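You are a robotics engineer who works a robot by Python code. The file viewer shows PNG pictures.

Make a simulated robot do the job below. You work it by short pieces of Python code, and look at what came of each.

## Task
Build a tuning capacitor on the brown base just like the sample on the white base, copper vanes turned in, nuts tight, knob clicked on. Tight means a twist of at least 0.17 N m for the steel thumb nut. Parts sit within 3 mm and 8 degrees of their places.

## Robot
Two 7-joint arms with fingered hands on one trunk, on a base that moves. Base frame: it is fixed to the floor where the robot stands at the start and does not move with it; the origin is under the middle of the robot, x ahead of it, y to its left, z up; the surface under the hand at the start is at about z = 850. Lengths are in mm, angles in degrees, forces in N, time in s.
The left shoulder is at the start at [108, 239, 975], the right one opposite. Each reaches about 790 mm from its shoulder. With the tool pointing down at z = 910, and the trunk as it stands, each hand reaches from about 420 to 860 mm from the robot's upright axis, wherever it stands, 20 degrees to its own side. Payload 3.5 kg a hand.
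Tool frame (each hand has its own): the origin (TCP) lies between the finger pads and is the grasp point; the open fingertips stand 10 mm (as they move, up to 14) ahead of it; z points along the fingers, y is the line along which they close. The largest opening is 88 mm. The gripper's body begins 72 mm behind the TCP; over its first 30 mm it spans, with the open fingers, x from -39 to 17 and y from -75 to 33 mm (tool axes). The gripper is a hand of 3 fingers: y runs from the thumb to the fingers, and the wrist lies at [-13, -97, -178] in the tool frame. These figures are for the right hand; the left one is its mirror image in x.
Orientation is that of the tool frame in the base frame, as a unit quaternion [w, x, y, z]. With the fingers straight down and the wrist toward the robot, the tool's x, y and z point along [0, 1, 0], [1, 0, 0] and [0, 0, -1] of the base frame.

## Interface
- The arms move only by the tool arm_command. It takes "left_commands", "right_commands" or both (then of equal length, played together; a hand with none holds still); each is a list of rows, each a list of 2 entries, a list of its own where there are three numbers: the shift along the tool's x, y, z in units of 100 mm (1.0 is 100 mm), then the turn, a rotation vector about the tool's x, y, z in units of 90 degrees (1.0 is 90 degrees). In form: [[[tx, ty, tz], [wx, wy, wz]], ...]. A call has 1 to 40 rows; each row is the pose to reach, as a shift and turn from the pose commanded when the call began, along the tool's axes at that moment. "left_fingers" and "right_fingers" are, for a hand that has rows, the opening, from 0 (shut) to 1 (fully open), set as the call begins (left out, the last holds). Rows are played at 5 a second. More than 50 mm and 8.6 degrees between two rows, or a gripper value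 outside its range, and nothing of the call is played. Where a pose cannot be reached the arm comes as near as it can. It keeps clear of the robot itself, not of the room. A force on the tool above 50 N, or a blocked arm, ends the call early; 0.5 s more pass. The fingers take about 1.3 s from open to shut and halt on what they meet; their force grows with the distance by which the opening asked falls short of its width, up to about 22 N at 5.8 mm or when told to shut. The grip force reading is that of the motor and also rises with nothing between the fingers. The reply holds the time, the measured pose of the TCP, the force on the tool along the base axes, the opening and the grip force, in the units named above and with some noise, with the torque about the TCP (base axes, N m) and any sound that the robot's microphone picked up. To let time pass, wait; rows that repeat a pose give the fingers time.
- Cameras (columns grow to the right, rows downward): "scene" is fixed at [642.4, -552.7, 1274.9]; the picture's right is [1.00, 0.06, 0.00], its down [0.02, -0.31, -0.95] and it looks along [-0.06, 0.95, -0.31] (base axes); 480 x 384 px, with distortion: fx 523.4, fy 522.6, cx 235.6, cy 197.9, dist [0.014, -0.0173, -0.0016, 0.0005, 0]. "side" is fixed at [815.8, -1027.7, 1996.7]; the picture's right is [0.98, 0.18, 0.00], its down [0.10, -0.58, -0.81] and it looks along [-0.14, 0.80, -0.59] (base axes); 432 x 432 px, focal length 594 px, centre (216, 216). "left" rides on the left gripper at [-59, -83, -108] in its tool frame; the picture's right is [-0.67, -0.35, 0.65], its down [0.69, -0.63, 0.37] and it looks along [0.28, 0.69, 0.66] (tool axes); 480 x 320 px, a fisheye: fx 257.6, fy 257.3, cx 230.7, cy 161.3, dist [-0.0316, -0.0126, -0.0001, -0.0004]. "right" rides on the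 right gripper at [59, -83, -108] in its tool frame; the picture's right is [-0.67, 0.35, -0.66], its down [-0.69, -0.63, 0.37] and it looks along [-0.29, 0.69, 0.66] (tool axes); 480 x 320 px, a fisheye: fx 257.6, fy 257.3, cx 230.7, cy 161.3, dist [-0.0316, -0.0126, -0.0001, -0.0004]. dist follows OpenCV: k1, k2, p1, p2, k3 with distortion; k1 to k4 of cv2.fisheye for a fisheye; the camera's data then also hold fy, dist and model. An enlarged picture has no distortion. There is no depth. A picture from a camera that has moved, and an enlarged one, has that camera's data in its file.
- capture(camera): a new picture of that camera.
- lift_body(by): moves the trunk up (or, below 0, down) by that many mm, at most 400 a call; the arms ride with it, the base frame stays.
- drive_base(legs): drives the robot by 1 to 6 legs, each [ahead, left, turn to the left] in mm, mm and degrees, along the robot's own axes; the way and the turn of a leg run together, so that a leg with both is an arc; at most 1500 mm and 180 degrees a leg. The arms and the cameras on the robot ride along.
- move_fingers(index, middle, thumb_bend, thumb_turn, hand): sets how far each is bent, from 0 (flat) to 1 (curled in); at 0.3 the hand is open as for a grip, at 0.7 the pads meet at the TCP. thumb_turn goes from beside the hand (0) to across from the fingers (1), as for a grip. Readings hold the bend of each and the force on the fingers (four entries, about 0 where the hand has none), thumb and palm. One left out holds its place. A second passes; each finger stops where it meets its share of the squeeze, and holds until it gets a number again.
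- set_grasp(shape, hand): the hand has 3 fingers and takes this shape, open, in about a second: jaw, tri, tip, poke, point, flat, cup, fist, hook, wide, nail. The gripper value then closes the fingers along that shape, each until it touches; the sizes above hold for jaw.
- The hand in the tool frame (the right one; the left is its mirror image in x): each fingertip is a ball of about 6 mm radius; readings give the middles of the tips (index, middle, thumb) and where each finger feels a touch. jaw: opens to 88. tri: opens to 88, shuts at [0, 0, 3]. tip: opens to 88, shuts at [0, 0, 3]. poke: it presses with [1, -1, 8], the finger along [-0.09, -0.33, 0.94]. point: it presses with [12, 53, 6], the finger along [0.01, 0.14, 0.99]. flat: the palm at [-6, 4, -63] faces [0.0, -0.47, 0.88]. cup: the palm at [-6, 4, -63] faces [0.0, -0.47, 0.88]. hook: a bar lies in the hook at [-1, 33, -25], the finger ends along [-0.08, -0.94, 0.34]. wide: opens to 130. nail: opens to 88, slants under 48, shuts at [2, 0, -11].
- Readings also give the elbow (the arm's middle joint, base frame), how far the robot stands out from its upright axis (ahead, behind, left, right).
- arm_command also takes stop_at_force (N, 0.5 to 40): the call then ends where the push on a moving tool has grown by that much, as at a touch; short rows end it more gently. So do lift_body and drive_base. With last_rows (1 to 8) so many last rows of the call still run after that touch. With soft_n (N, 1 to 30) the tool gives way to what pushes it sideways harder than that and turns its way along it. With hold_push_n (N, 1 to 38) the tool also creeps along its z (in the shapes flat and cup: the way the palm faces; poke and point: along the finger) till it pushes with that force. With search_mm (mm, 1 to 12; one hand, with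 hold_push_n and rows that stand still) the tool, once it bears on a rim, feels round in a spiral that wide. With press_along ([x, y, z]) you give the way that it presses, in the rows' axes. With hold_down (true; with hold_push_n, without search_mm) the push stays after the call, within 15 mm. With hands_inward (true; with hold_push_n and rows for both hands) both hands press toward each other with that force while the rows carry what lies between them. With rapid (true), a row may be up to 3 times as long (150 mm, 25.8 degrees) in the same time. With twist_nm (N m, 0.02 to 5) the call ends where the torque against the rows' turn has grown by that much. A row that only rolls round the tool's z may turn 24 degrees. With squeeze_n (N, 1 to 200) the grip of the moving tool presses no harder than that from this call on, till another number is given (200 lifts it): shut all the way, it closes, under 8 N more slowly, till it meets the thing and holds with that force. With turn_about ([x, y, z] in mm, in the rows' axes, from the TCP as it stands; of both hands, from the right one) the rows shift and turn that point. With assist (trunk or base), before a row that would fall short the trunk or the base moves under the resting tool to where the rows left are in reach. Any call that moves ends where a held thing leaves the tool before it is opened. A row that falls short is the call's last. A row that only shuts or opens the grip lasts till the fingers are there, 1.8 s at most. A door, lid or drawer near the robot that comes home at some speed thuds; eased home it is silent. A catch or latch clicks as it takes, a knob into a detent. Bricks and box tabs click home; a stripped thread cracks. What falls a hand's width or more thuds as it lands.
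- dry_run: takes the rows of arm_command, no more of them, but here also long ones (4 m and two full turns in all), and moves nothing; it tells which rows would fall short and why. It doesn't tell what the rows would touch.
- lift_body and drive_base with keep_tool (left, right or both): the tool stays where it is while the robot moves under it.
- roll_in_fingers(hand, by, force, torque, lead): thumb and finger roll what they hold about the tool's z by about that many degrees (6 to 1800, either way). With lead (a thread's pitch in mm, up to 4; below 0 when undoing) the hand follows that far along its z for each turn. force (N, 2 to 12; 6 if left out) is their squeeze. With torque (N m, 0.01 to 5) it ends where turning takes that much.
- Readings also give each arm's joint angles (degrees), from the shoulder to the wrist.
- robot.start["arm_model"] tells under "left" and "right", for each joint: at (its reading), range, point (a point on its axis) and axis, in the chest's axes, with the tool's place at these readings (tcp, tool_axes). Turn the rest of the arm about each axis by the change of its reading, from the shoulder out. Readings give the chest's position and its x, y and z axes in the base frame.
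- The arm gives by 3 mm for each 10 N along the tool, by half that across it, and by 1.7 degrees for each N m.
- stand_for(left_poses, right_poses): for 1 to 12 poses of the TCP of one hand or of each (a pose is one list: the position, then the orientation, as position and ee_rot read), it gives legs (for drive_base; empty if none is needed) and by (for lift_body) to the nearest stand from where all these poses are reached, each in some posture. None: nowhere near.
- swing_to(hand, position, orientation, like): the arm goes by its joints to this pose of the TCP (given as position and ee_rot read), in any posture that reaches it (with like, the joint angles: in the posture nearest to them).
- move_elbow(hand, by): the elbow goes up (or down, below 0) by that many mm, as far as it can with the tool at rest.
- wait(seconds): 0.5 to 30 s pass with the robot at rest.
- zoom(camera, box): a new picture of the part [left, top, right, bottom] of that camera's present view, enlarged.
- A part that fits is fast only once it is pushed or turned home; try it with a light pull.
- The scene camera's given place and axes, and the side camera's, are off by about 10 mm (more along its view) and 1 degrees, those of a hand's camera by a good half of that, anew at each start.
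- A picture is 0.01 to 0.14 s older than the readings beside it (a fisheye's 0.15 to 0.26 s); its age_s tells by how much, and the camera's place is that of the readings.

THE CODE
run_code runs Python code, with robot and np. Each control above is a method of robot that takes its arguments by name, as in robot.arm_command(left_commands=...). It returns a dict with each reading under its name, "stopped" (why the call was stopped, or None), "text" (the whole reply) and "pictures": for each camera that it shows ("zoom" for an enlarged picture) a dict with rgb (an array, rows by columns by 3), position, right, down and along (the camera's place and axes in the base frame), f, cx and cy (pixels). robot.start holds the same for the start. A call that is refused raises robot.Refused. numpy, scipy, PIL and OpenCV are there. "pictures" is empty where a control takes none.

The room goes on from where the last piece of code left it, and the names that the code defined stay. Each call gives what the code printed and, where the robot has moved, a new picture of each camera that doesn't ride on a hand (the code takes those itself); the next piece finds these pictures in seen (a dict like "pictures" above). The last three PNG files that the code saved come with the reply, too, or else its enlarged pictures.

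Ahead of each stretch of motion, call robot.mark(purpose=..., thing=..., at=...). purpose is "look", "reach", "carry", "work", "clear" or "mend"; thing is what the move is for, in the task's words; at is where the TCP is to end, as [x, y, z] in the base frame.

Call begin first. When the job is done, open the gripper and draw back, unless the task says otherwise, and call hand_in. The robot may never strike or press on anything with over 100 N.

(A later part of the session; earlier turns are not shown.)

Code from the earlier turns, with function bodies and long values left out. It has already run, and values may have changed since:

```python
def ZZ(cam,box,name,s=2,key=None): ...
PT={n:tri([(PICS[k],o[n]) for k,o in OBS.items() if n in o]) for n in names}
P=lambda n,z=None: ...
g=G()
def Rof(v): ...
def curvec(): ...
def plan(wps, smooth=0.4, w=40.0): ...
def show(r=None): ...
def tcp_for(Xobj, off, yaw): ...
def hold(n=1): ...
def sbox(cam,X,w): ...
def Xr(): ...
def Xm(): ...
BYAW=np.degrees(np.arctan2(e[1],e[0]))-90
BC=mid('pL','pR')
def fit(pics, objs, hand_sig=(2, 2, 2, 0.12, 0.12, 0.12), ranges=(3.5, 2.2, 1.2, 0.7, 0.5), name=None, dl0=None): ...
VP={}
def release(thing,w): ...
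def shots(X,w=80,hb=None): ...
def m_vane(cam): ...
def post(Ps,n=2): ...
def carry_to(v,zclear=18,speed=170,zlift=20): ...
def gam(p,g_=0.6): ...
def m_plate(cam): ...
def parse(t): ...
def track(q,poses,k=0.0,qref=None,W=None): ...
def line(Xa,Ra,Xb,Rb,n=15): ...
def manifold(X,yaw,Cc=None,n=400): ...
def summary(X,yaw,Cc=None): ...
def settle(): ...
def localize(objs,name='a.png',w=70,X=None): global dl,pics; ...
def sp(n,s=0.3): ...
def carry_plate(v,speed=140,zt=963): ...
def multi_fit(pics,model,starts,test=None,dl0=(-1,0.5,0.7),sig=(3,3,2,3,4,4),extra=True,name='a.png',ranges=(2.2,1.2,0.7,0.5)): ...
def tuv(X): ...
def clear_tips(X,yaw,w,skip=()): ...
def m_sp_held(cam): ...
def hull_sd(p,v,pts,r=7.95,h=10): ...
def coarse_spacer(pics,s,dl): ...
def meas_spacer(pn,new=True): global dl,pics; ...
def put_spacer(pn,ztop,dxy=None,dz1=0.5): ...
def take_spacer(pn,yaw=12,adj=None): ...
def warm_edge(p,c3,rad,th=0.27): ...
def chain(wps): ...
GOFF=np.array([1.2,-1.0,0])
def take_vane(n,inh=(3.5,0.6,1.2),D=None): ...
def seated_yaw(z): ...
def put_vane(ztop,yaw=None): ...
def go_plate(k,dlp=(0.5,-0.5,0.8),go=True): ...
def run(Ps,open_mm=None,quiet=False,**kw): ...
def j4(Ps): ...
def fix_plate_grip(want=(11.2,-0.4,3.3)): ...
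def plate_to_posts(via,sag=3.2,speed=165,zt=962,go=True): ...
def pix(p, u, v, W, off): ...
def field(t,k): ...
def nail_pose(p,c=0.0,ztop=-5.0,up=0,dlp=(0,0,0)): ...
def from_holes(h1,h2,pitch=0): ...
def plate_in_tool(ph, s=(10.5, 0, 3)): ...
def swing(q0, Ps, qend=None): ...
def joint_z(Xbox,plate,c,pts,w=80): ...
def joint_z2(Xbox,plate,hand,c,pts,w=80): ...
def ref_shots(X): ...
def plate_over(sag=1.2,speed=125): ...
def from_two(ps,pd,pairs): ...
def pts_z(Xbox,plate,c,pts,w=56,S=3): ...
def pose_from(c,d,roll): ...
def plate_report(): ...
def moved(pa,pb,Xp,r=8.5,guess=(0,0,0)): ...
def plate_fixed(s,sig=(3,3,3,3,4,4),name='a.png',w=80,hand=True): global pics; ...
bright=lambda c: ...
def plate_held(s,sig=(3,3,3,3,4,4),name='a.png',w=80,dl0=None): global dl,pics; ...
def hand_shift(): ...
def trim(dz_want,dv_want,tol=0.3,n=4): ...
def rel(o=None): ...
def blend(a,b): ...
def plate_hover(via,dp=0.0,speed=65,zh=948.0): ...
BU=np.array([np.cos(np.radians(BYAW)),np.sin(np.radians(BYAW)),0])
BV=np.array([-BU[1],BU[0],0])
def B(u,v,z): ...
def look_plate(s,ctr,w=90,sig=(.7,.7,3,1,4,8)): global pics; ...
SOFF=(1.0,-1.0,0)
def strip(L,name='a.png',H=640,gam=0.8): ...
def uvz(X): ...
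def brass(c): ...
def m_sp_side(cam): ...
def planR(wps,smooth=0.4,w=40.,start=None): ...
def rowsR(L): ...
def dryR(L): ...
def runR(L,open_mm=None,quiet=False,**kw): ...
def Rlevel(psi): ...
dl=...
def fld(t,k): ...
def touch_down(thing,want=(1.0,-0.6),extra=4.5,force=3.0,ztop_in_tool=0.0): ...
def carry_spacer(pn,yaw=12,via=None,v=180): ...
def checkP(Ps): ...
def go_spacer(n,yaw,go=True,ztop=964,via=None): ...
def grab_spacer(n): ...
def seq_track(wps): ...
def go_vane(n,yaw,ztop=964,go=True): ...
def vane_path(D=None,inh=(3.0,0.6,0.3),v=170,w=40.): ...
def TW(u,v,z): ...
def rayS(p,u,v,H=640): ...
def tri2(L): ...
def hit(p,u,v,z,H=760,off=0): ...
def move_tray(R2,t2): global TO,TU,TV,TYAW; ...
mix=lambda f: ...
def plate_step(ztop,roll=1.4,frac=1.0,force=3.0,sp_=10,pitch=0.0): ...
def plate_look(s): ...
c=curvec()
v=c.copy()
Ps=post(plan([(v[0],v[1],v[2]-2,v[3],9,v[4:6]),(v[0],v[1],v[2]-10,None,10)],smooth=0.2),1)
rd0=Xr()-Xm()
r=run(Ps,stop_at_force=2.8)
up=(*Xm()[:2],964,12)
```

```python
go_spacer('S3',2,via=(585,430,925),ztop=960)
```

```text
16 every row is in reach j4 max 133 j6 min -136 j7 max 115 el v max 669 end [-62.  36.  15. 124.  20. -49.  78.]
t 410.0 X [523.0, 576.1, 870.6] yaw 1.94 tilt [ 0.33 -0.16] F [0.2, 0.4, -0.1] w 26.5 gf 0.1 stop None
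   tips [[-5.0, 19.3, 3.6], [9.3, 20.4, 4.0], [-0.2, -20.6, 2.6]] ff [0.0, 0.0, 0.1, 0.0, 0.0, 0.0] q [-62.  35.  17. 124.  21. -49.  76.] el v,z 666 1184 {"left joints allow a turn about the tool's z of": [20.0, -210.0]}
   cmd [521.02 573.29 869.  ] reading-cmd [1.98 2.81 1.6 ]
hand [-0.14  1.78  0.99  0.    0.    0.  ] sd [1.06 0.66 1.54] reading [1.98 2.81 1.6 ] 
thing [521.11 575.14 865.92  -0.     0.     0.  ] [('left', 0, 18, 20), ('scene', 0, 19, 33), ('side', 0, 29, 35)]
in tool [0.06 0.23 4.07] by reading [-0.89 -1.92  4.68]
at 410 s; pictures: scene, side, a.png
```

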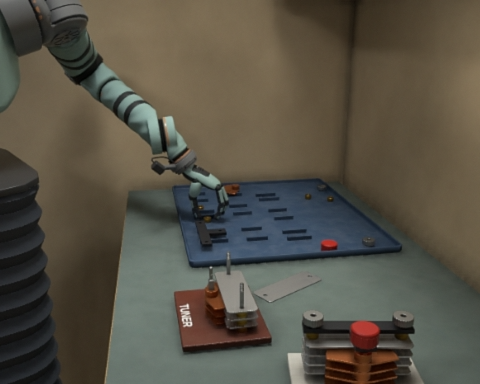

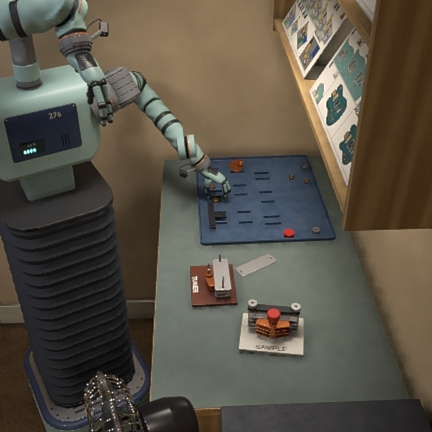

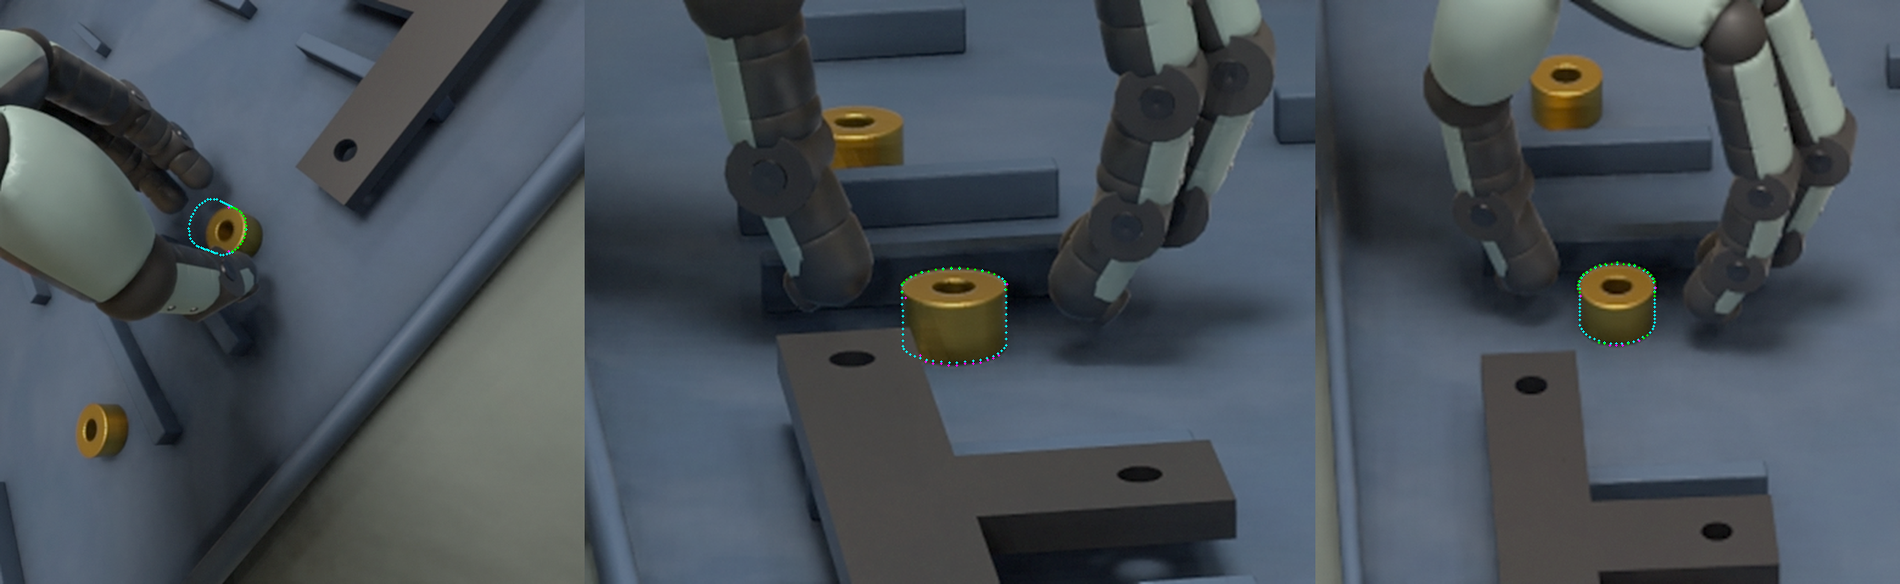

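```python
g.it=np.array([-0.8,-1.6,4.8])
if grab_spacer('S3'): ob=carry_spacer('pR',via=(590,420,925))
```

```text
t 411.9 X [520.9, 574.4, 866.6] yaw 1.94 tilt [ 0.33 -0.16] F [0.5, -0.4, 0.6] w 26.5 gf 0.1 stop stopped in row 7 (left hand): the force on the tool changed by as much as was asked; the commanded pose now lies on the row's line, as far along as the tool got
   tips [[-5.3, 20.3, 4.1], [9.3, 20.4, 4.0], [0.3, -20.8, 2.7]] ff [0.3, 0.1, 0.0, 0.0, 0.0, 0.0] q [-62.  34.  16. 124.  20. -49.  75.] el v,z 661 1176 {'left_touch': [[-9.3, 21.6, 9.5], None, None], "left joints allow a turn about the tool's z of": [20.0, -210.0], 'stopped in row 7 (left hand)': "the force on the tool changed by as much as was asked; the commanded pose now lies on the row's line, as far along as the tool got"}
   cmd [520.9 574.4 866.6] reading-cmd [0.82 2.94 6.9 ]
t 413.5 X [520.9, 574.1, 865.0] yaw 1.94 tilt [ 0.33 -0.16] F [0.1, -0.3, -0.2] w 7.9 gf 6.7 stop None
   tips [[-5.5, 7.9, 3.9], [10.5, 8.7, 3.5], [0.0, -12.5, 2.1]] ff [4.1, 3.0, 0.0, 0.0, 6.4, 0.0] q [-62.  34.  16. 124.  20. -49.  75.] el v,z 661 1176 {'left_mean force': [0.27, 0.06, 1.27], 'left_touch': [[-4.5, 6.5, 5.0], [8.0, 6.2, 2.5], [1.4, -7.8, 1.9]], 'right_mean force': [-0.07, -0.01, 0.03], "left joints allow a turn about the tool's z of": [20.0, -210.0]}
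   cmd [520.08 571.46 865.6 ] reading-cmd [ 0.82  2.64 -0.6 ]
21 every row is in reach 133.0
t 418.5 X [623.3, 119.7, 948.0] yaw 11.86 tilt [0.48 0.05] F [0.6, 0.2, -0.5] w 8.0 gf 7.4 stop None
   tips [[-4.8, 7.5, 3.0], [9.6, 9.5, 3.7], [0.0, -12.5, 2.1]] ff [3.3, 4.4, 0.0, 0.0, 6.6, 0.0] q [  24.   13.   -7.   97.   28. -132.  114.] el v,z 264 1030 {'left_mean force': [0.02, -0.02, 0.02], 'left_touch': [[-1.1, 5.5, 2.9], [8.1, 5.8, 3.7], [0.7, -8.1, 2.3]], 'right_mean force': [0.29, -0.01, 0.11], "left joints allow a turn about the tool's z of": [330.0, -80.0]}
   cmd [623.24 119.55 950.5 ] reading-cmd [ 0.06  0.15 -2.5 ]
hand [-1.8   2.28 -0.87] [0.21 0.22 0.44] coarse [620.79 125.99 947.47]
spacer [620.48 125.43 947.77  -0.    -0.82   1.27] sd [0.09 0.15 0.11 0.01 0.69 1.06] 
base [ 0.03  0.02  0.01  0.   -0.   -0.  ] hand [-1.73  2.32 -0.76] [('left', 0, 16, 19), ('left', 1, 36, 44), ('scene', 0, 32, 36), ('scene', 1, 33, 34), ('side', 0, 34, 40), ('side', 1, 88, 103), ('left', 0, 25, 28), ('left', 1, 132, 147)] 
in tool [ 3.69 -0.26  1.97] post-bottom [ 0.03 -1.83 -1.5 ] coarse [ -0.5   -2.54 -11.2 ]
at 418 s; pictures: scene, side, a.png
```

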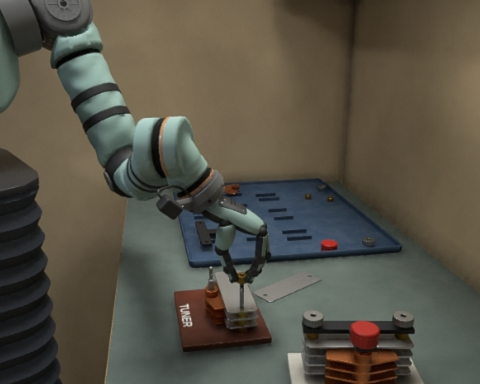

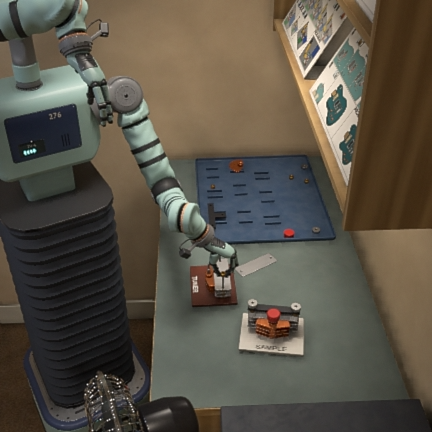

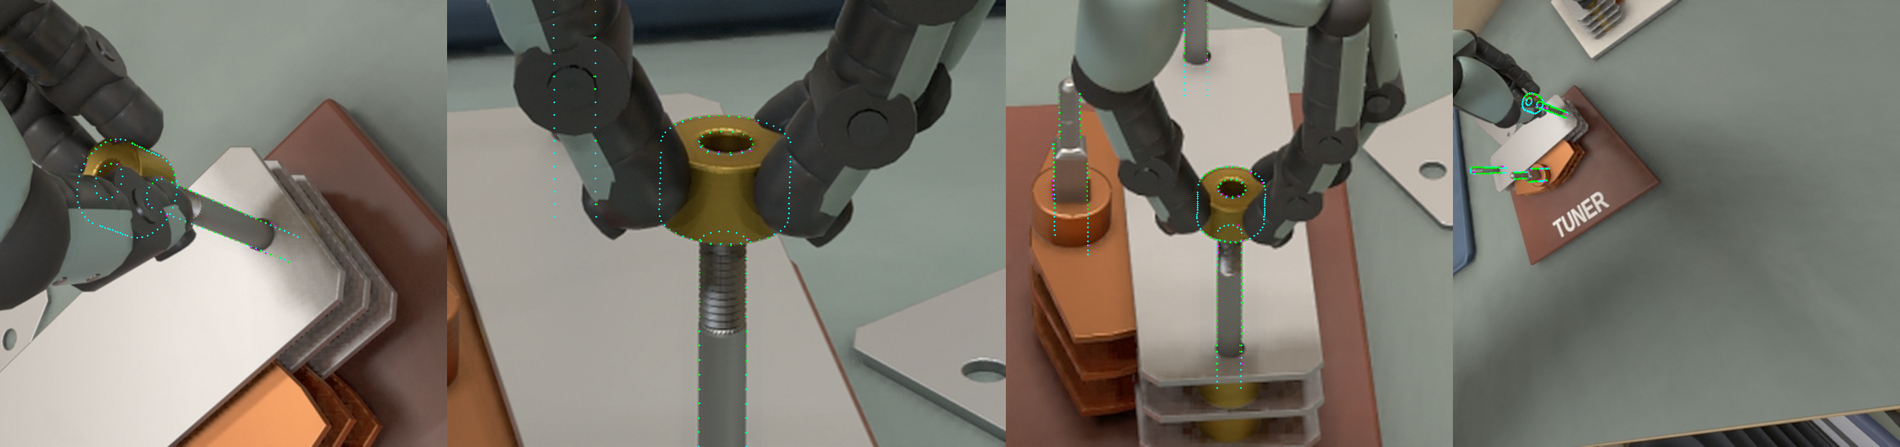

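```python
g.zlo=912
ok=put_spacer('pR',909.2)
if ok: release('spacer',27)
ZZ('scene',sbox('scene',B(0,-20,910),90),'a.png',s=2);print(ok)
g.Xc=Xr()+[0.3,-0.8,-0.5]
go_spacer('S4',16,via=(590,440,925),ztop=960,go=False)
```

```text
t 421.0 X [623.9, 118.2, 909.4] yaw 11.86 tilt [0.48 0.05] F [-0.8, -0.4, 0.1] w 8.0 gf 7.1 stop None
   tips [[-4.8, 7.5, 3.0], [9.6, 9.5, 3.7], [0.0, -12.5, 2.1]] ff [2.7, 4.4, 0.0, 0.0, 6.9, 0.0] q [  22.   15.  -11.   91.   25. -123.  114.] el v,z 272 1028 {'left_touch': [[-1.3, 4.4, 3.0], [8.2, 5.6, 4.1], [2.0, -7.8, 1.7]], "left joints allow a turn about the tool's z of": [220.0, -70.0]}
   cmd [623.21 117.68 912.23] reading-cmd [ 0.69  0.52 -2.83]
zend 912.2331114592604
True
21 every row is in reach j4 max 133 j6 min -133 j7 max 114 el v max 674 end [-68.  29.  21. 120.  21. -45.  80.]
at 422 s; pictures: scene, side, a.png
```

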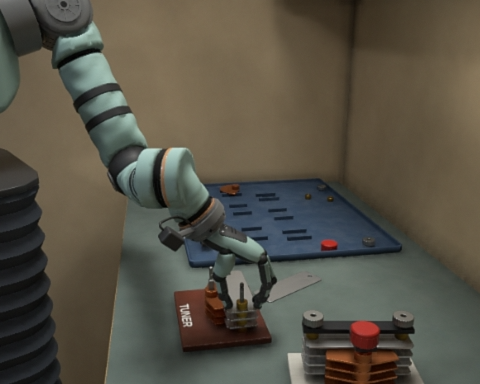

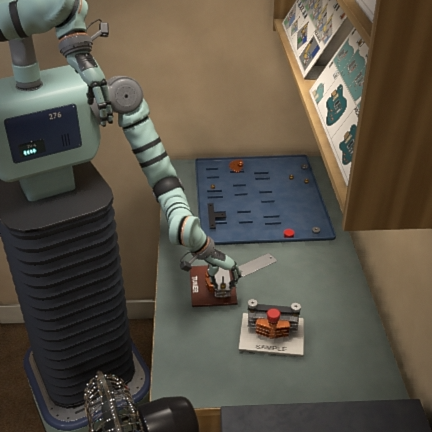

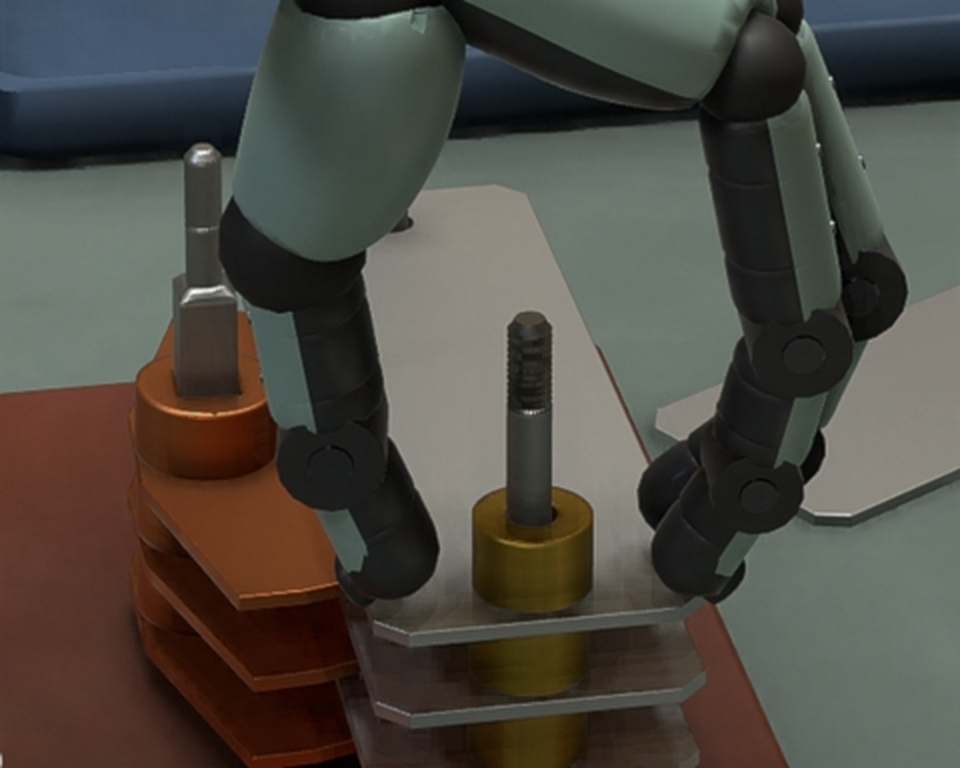

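```python
go_spacer('S4',21,via=(590,440,925),ztop=960)
```

```text
21 every row is in reach j4 max 133 j6 min -134 j7 max 114 el v max 671 end [-67.  27.  22. 121.  21. -51.  85.]
t 427.4 X [496.3, 653.7, 872.8] yaw 20.78 tilt [ 0.15 -0.38] F [0.1, -0.4, -0.6] w 26.1 gf 0.0 stop None
   tips [[-4.8, 18.6, 4.5], [9.2, 19.8, 3.0], [0.0, -21.0, 3.0]] ff [0.1, 0.1, 0.0, 0.1, 0.0, 0.0] q [-61.  13.  32. 122.  30. -55.  63.] el v,z 630 1143 {"left joints allow a turn about the tool's z of": [20.0, -190.0]}
   cmd [496.72 651.86 869.  ] reading-cmd [-0.42  1.84  3.8 ]
hand [-0.25  3.47  4.18  0.    0.   -0.  ] sd [0.55 0.64 0.93] reading [-0.42  1.84  3.8 ] 
thing [495.95 653.09 865.87   0.     0.    -0.  ] [('left', 0, 34, 35), ('scene', 0, 23, 24), ('side', 0, 36, 40)]
in tool [-1.9  -1.29  7.31] by reading [-0.44 -0.54  6.93]
at 427 s; pictures: scene, side, a.png
```

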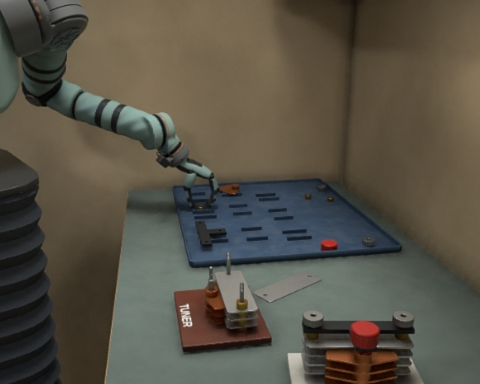

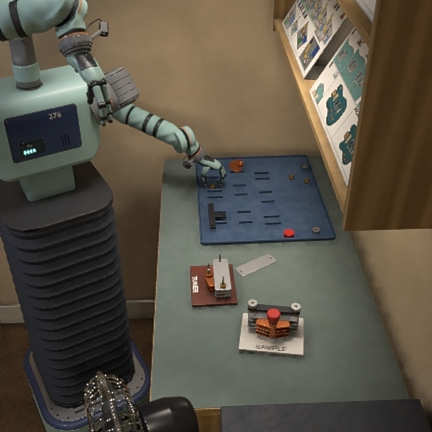

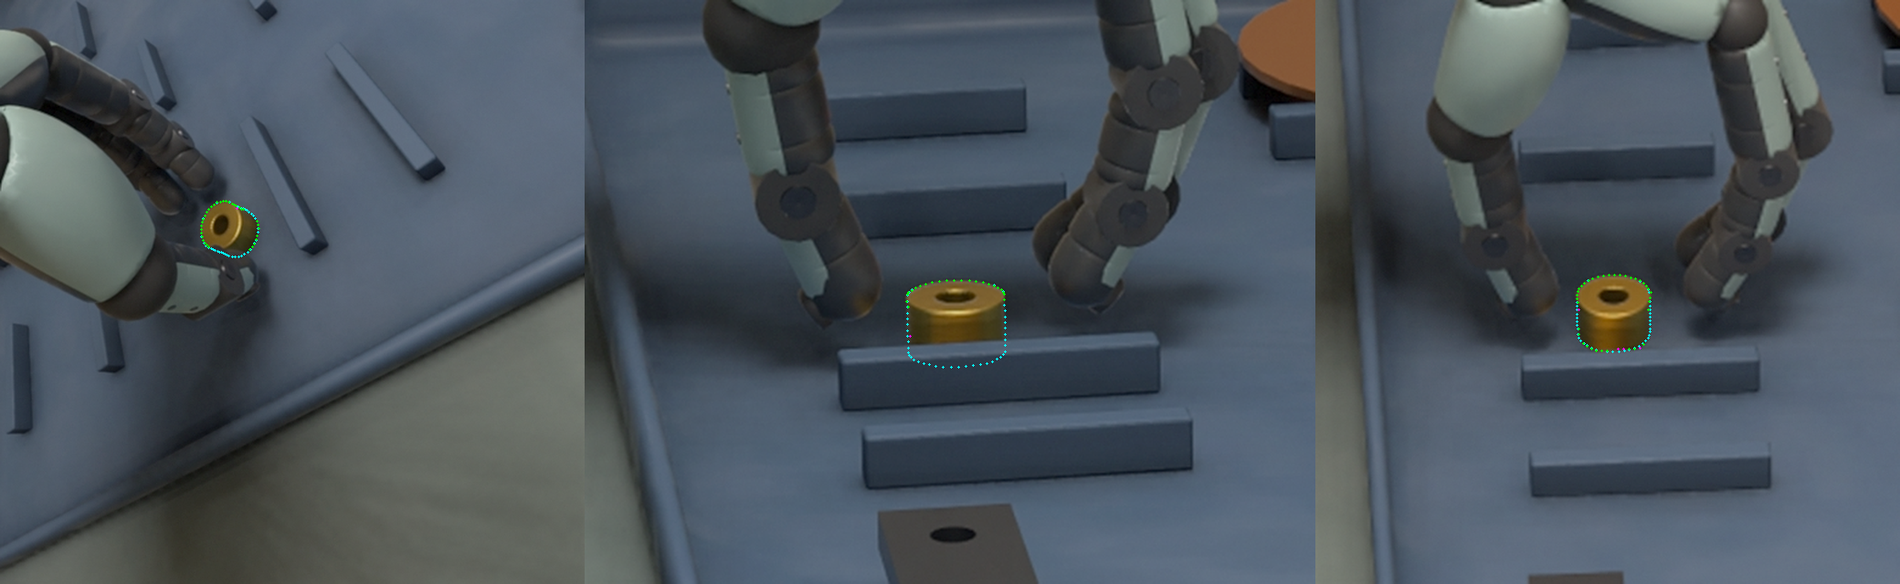

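```python
g.it=np.array([-1.0,-0.9,7.1])
if grab_spacer('S4'): ob=carry_spacer('pL',via=(585,440,925))
```

```text
t 429.0 X [496.0, 651.5, 865.6] yaw 20.78 tilt [ 0.28 -0.2 ] F [-1.1, -0.5, 0.1] w 26.8 gf 0.0 stop stopped in row 6 (left hand): the force on the tool changed by as much as was asked; the commanded pose now lies on the row's line, as far along as the tool got
   tips [[-4.8, 18.6, 4.5], [9.2, 19.8, 3.0], [0.3, -19.0, 2.6]] ff [0.1, 0.0, 0.1, 0.0, 0.1, 0.0] q [-60.  12.  31. 121.  29. -54.  63.] el v,z 625 1137 {"left joints allow a turn about the tool's z of": [20.0, -190.0], 'stopped in row 6 (left hand)': "the force on the tool changed by as much as was asked; the commanded pose now lies on the row's line, as far along as the tool got"}
   cmd [496.  651.5 865.6] reading-cmd [-1.16  1.62  8.2 ]
t 430.7 X [495.9, 651.3, 865.8] yaw 20.78 tilt [ 0.28 -0.2 ] F [-0.5, 0.2, 1.0] w 6.8 gf 6.9 stop None
   tips [[-6.8, 6.3, 4.1], [9.6, 11.2, 2.6], [0.1, -11.8, 3.4]] ff [4.0, 3.0, 0.0, 0.1, 5.8, 0.1] q [-60.  12.  31. 121.  29. -54.  63.] el v,z 625 1137 {'left_mean force': [0.38, -0.04, 0.35], 'left_touch': [[-2.9, 4.6, 2.7], [7.7, 7.1, 3.3], [1.0, -8.0, 3.2]], 'right_mean force': [0.19, 0.01, 0.06], "left joints allow a turn about the tool's z of": [20.0, -190.0]}
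   cmd [497.16 649.88 864.6 ] reading-cmd [-1.26  1.42  1.2 ]
21 every row is in reach 134.0
t 435.7 X [597.6, 226.6, 949.1] yaw 11.93 tilt [0.29 0.36] F [0.2, 0.1, -0.8] w 8.4 gf 8.5 stop None
   tips [[-4.3, 6.8, 3.4], [9.6, 11.2, 2.6], [-0.4, -11.9, 2.0]] ff [4.0, 4.1, 0.0, 0.1, 7.1, 0.1] q [   7.   12.    1.  118.   27. -133.  104.] el v,z 343 998 {'left_mean force': [-0.12, -0.18, -0.28], 'left_touch': [[-2.8, 4.4, 2.9], [8.5, 5.7, 3.9], [0.7, -7.4, 2.9]], 'right_mean force': [0.1, -0.26, 0.11], "left joints allow a turn about the tool's z of": [340.0, -50.0]}
   cmd [596.6  223.85 950.5 ] reading-cmd [ 1.    2.75 -1.4 ]
hand [-0.75  1.88 -0.56] [0.16 0.14 0.42] coarse [594.47 229.61 949.31]
spacer [594.5  229.87 949.16  -0.     1.68   0.76] sd [0.09 0.16 0.1  0.01 0.71 0.97] 
base [ 0.01  0.03 -0.01  0.02  0.   -0.  ] hand [-0.78  1.92 -0.06] [('left', 0, 14, 16), ('left', 1, 17, 21), ('scene', 0, 31, 36), ('scene', 1, 30, 34), ('side', 0, 28, 38), ('side', 1, 41, 45), ('left', 0, 24, 27), ('left', 1, 61, 82)] 
in tool [ 4.28 -0.43  1.28] post-bottom [-0.15 -2.3  -2.87] coarse [ -0.25  -1.75 -13.01]
at 436 s; pictures: scene, side, a.png
```

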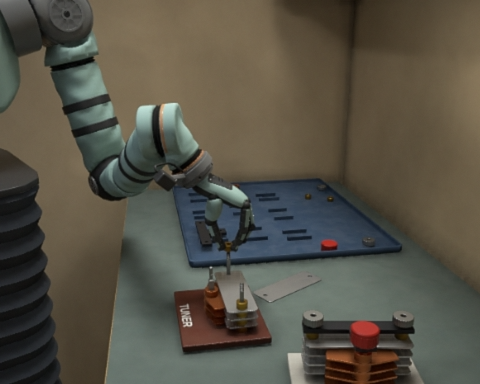

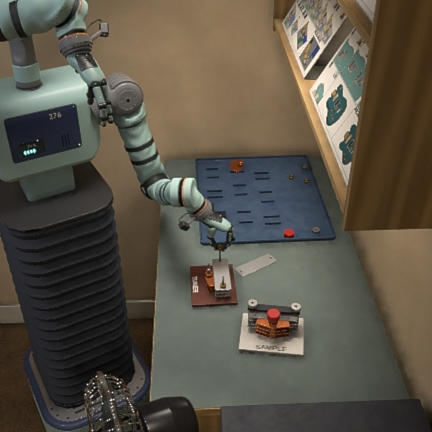

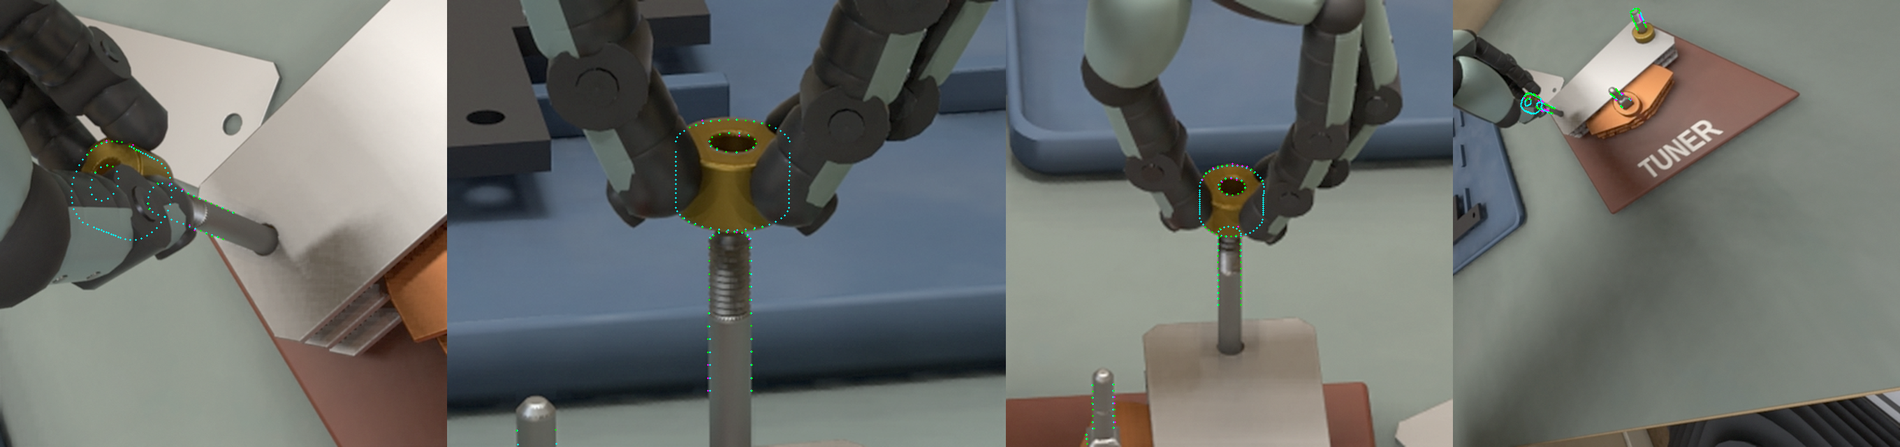

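```python
ok=put_spacer('pL',909.2)
if ok: release('spacer',27)
ZZ('scene',sbox('scene',B(0,0,910),90),'b.png',s=2);print(ok)
g.Xc=Xr()+[0.3,-0.8,-0.5]
pics=shots(VP['V4'][:3],w=60)
o,_,sd=fit(pics[1:],[(m_vane,VP['V4'],(2,2,.5,2,1,1),None)],name='a.png');print(o[0],VP['V4'],g.fitinfo,tuv(o[0]))
```

```text
t 438.5 X [595.7, 224.9, 909.9] yaw 11.93 tilt [0.31 0.19] F [0.8, -0.9, -0.1] w 7.5 gf 8.4 stop None
   tips [[-4.3, 6.8, 3.4], [9.6, 11.2, 2.6], [-0.4, -11.9, 2.0]] ff [4.3, 4.5, 0.1, 0.1, 7.4, 0.0] q [   4.   15.   -4.  113.   24. -124.  106.] el v,z 364 1000 {'left_touch': [[-2.6, 4.0, 2.5], [7.7, 6.9, 2.5], [1.5, -6.9, 2.5]], "left joints allow a turn about the tool's z of": [330.0, -50.0]}
   cmd [596.41 221.64 910.84] reading-cmd [-0.71  3.26 -0.94]
zend 910.843886038104
True
[571.44 800.52 877.03 181.85  -0.89   0.29] [571.79 801.26 876.68 181.18  -0.59  -0.59] [('scene', 0, 82, 100), ('side', 0, 90, 105)] [ 26.43 138.18]
at 440 s; pictures: scene, side, b.png, a.png
```

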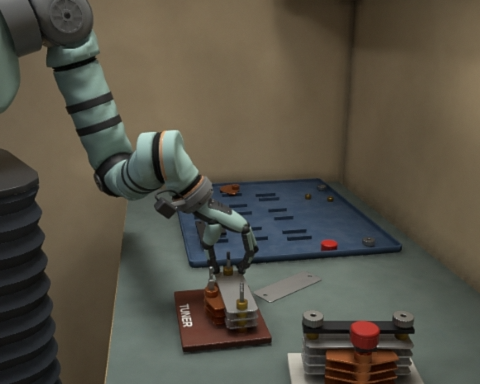

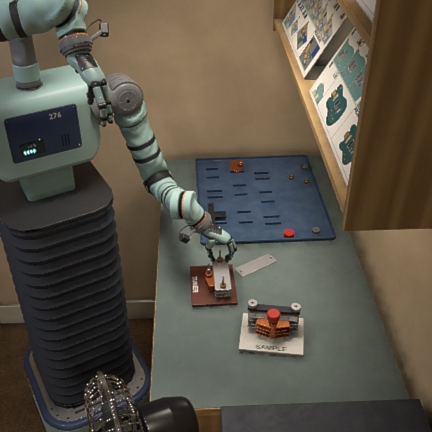

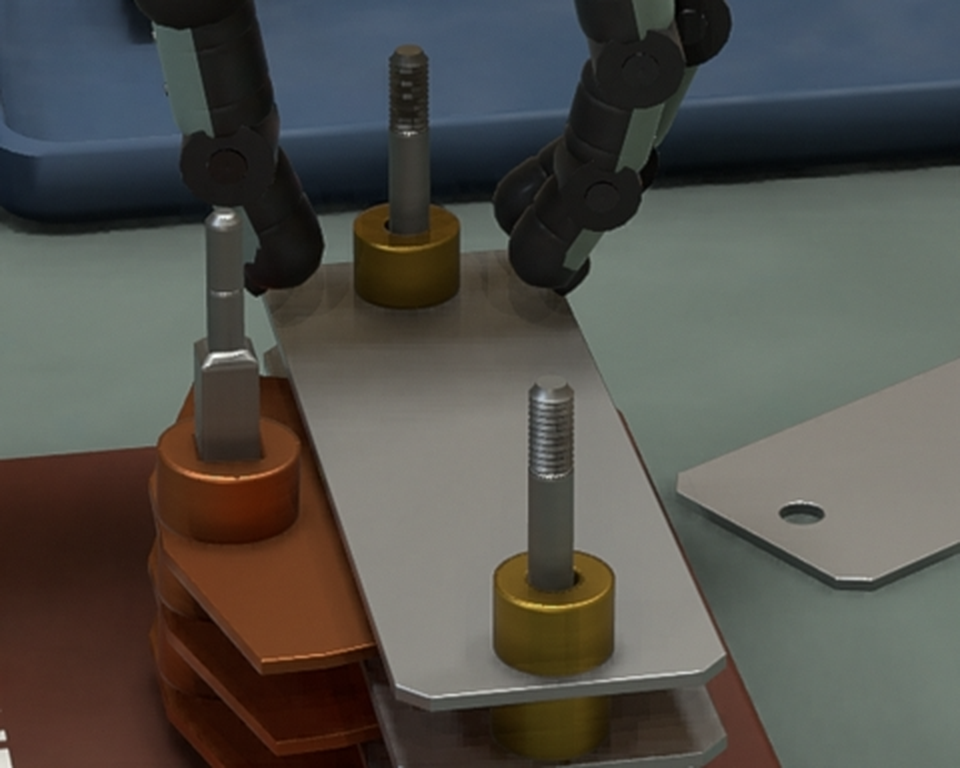

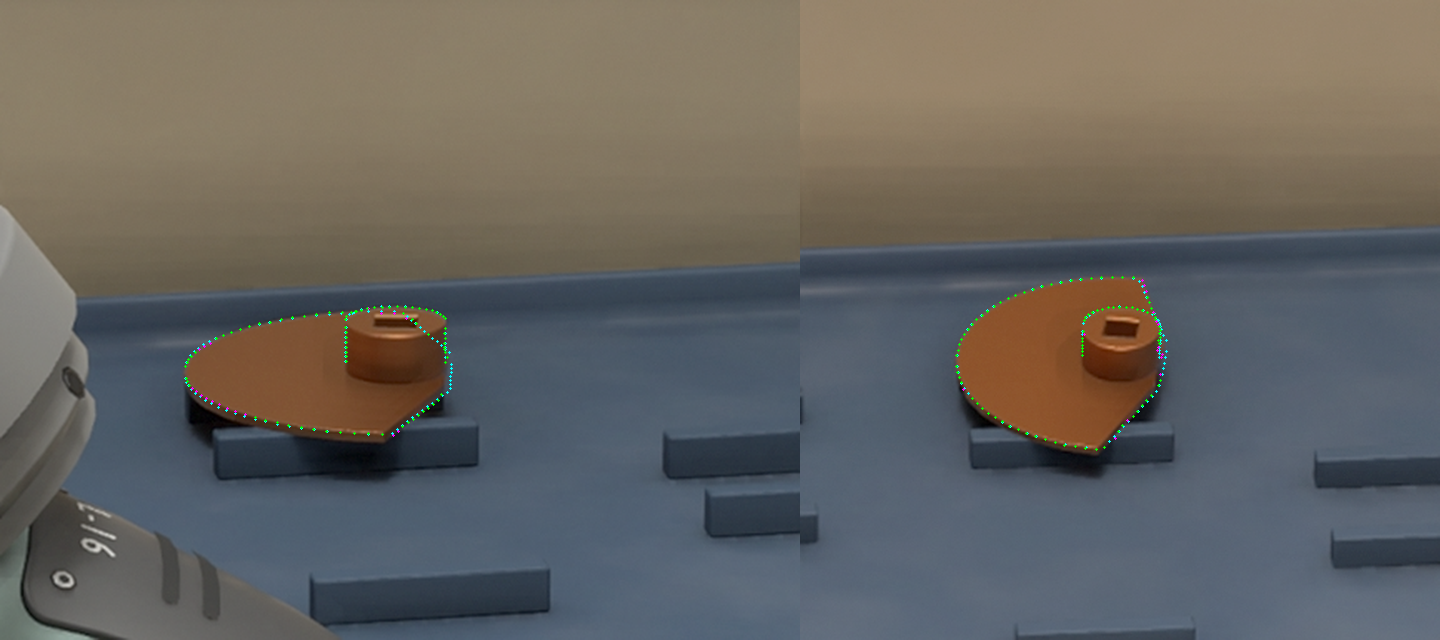

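```python
VP['V4']=np.array([571.5,800.9,876.85,181.6,0,0]);v=VP['V4'];sh=PT['sh']
for y in (110,125,140,155):
    yp=y-167.6
    wps=[(*Xm()[:2],962,12),(600,450,950,12+(y-12)*0.35),(v[0],v[1],910,y),(v[0],v[1],877,y),(v[0],v[1],910,y),(600,450,950,(y+yp)/2-10),(sh[0],sh[1],966,yp),(sh[0],sh[1],914,yp)]
    t=chain(wps);Q,Ps=seq_track([(*w,400) for w in wps]);i=Ps[:,2].argmin()
    print(y,yp,t.split('\n')[0][:200],'\n  at grip',Q[i].round(),'end',Q[-1].round(),'min',Q.min(0).round(),'max',Q.max(0).round())
```

```text
110 -57.599999999999994 every row is in reach 
  at grip [ -17.   24.   70.   86.   31. -125.  127.] end [  2.  34.  -8. 113.  50. -82.  38.] min [ -26.    8.   -8.   86.   26. -139.   38.] max [  6.  36.  70. 134.  55. -82. 127.]
125 -42.599999999999994 every row is in reach 
  at grip [  -8.   26.   78.   80.   26. -133.  136.] end [  3.  31. -10. 115.  40. -90.  56.] min [ -18.    6.  -10.   80.   26. -142.   56.] max [  6.  31.  78. 134.  46. -90. 136.]
140 -27.599999999999994 every row is in reach 
  at grip [  -1.   30.   86.   73.   19. -139.  146.] end [   4.   28.  -13.  115.   34. -100.   75.] min [  -9.    3.  -13.   73.   19. -146.   75.] max [   6.   30.   86.  131.   39. -100.  146.]
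155 -12.599999999999994 every row is in reach 
  at grip [   5.   37.   95.   62.   12. -141.  158.] end [   7.   22.  -13.  113.   29. -111.   91.] min [  -2.    1.  -13.   62.   12. -150.   91.] max [   8.   37.   95.  128.   33. -111.  158.]
at 440 s; pictures: scene, side
```

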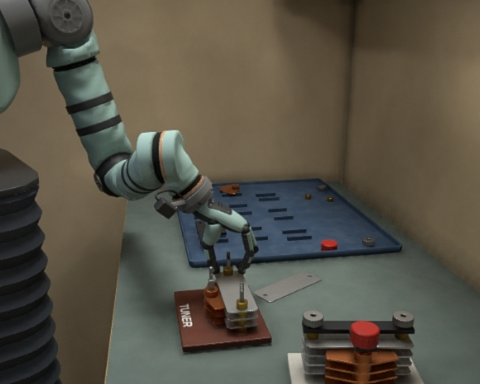

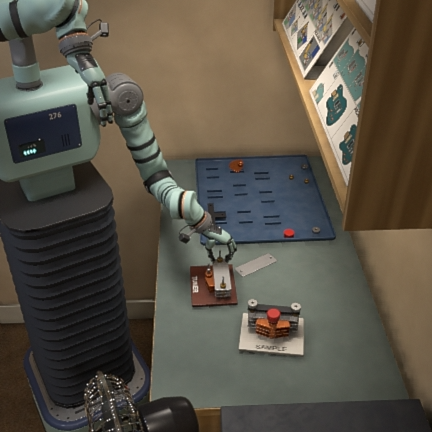

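```python
yaw=148;tgt=tcp_for(v[:3]+[0,0,3.5],GOFF,yaw)-np.array([0.3,1.0,0]);X=Xm()
Ps=post(plan([(X[0],X[1],958,None,130),(X[0]+3,X[1]+40,960,20,200,(0,0)),(600,460,945,66,200),(tgt[0],tgt[1]-3,tgt[2]+28,yaw,200),(*tgt,yaw,70)],w=41),2)
assert checkP(Ps) and len(Ps)<=40
robot.mark(purpose='reach',thing='copper vane',at=list(tgt))
run(Ps,open_mm=31,squeeze_n=14)
o=localize([(m_vane,v,(1,1,.3,1.5,.5,.5),None)],w=60);g.it=(o[0][:3]-g.Xc-dl[:3])@g.Rc;print('in tool',g.it,'by reading',(o[0][:3]-Xr())@g.Rc);g.ob=o[0]
```

```text
25 every row is in reach j4 max 125 j6 min -148 j7 max 153 el v max 456 end [   1.   34.   89.   63.   15. -136.  153.]
t 444.9 X [572.9, 801.7, 883.2] yaw 147.90 tilt [ 0.06 -0.1 ] F [0.4, -0.8, 0.0] w 30.6 gf 0.0 stop None
   tips [[-5.3, 20.1, 2.1], [9.2, 20.9, 2.3], [-0.2, -21.3, 1.6]] ff [0.0, 0.0, 0.1, 0.0, 0.0, 0.0] q [   4.   34.   94.   64.    7. -133.  147.] el v,z 441 1052 {'left_mean force': [-0.15, -0.08, -0.36], 'right_mean force': [0.05, -0.1, 0.18], "left joints allow a turn about the tool's z of": [230.0, -30.0]}
   cmd [570.99 801.45 880.35] reading-cmd [1.91 0.25 2.85]
hand [ 2.11  0.74  3.95 -0.03  0.03 -0.01] sd [0.34 0.33 0.37] reading [1.91 0.25 2.85] 
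thing [571.27 801.16 876.71 181.46  -0.3   -0.07] [('left', 0, 62, 82), ('scene', 0, 76, 93), ('side', 0, 81, 100)]
in tool [1.83 1.01 7.59] by reading [1.32 1.1  6.49]
at 445 s; pictures: scene, side, a.png
```

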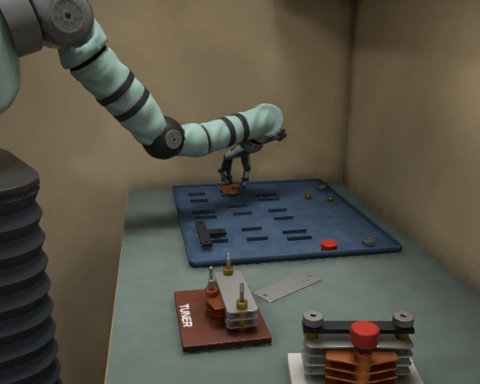

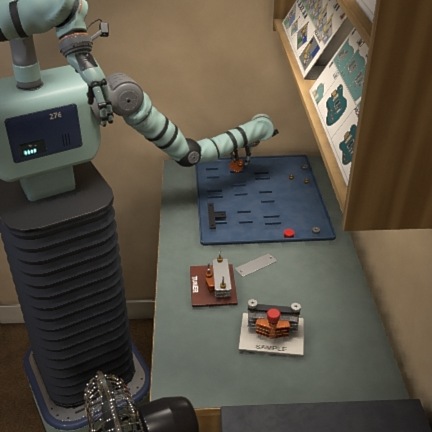

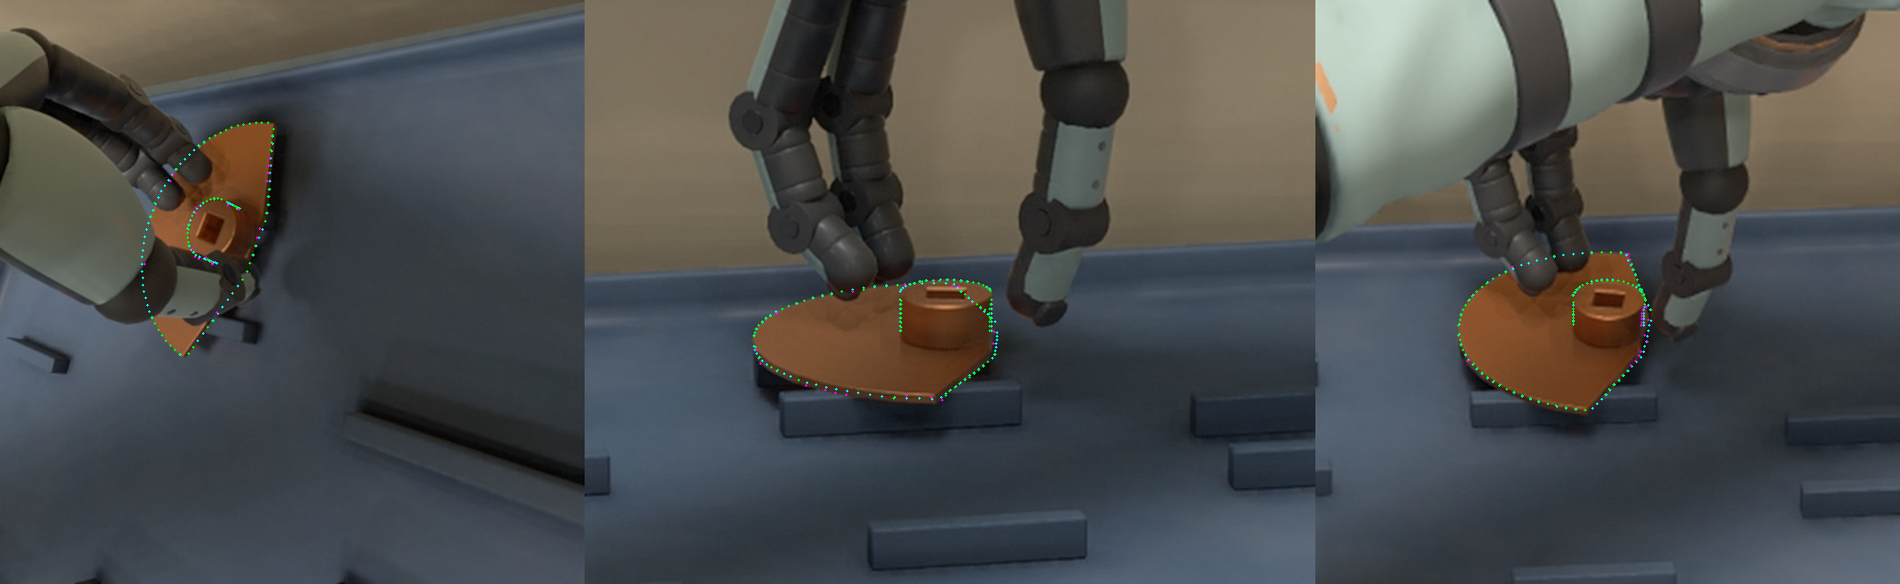

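```python
X=Xm()+g.Rc@np.array([0.3,1.5,6.4]);robot.mark(purpose='reach',thing='copper vane',at=list(X))
r=run(post(plan([(*X,None,14)],smooth=0.2),1),stop_at_force=3)
r=run(hold(2),open_mm=0,squeeze_n=14)
o=localize([(m_vane,g.ob,(2,2,1,3,3,3),None)],w=60);print('in tool',(o[0][:3]-g.Xc-dl[:3])@g.Rc,'by reading',(o[0][:3]-Xr())@g.Rc);g.ob=o[0]
```

```text
t 446.1 X [570.4, 802.6, 875.1] yaw 147.80 tilt [ 0.16 -0.04] F [0.9, 0.3, -0.2] w 30.6 gf 0.0 stop None
   tips [[-5.3, 20.1, 2.1], [9.2, 20.9, 2.3], [-0.2, -21.3, 1.6]] ff [0.0, 0.0, 0.1, 0.0, 0.1, 0.0] q [   4.   33.   94.   64.    7. -132.  147.] el v,z 443 1052 {"left joints allow a turn about the tool's z of": [220.0, -30.0]}
   cmd [569.56 801.99 873.95] reading-cmd [0.84 0.61 1.15]
t 447.6 X [569.9, 802.8, 875.5] yaw 147.80 tilt [ 0.16 -0.04] F [1.0, 0.3, 0.6] w 14.1 gf 9.9 stop None
   tips [[-5.3, 10.8, 2.9], [9.8, 12.2, 2.3], [0.6, -13.5, 1.9]] ff [6.4, 3.0, 0.0, 0.1, 8.4, 0.0] q [   4.   33.   94.   64.    7. -132.  147.] el v,z 443 1052 {'left_mean force': [0.16, 0.09, -0.03], 'left_touch': [[-3.5, 9.4, 2.6], [6.1, 7.7, 2.8], [1.2, -10.5, 1.9]], 'right_mean force': [0.22, 0.01, 0.04], "left joints allow a turn about the tool's z of": [220.0, -30.0]}
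   cmd [569.56 801.99 873.95] reading-cmd [0.34 0.81 1.55]
hand [ 0.39 -1.39  4.49 -0.07  0.01 -0.05] sd [0.33 0.39 0.35] reading [0.34 0.81 1.55] 
thing [569.59 799.89 877.04 179.16  -1.08  -1.  ] [('left', 0, 63, 84), ('scene', 0, 77, 94), ('side', 0, 56, 89)]
in tool [ 0.78 -0.07  1.4 ] by reading [ 2.63 -1.28 -1.54]
at 448 s; pictures: scene, side, a.png
```

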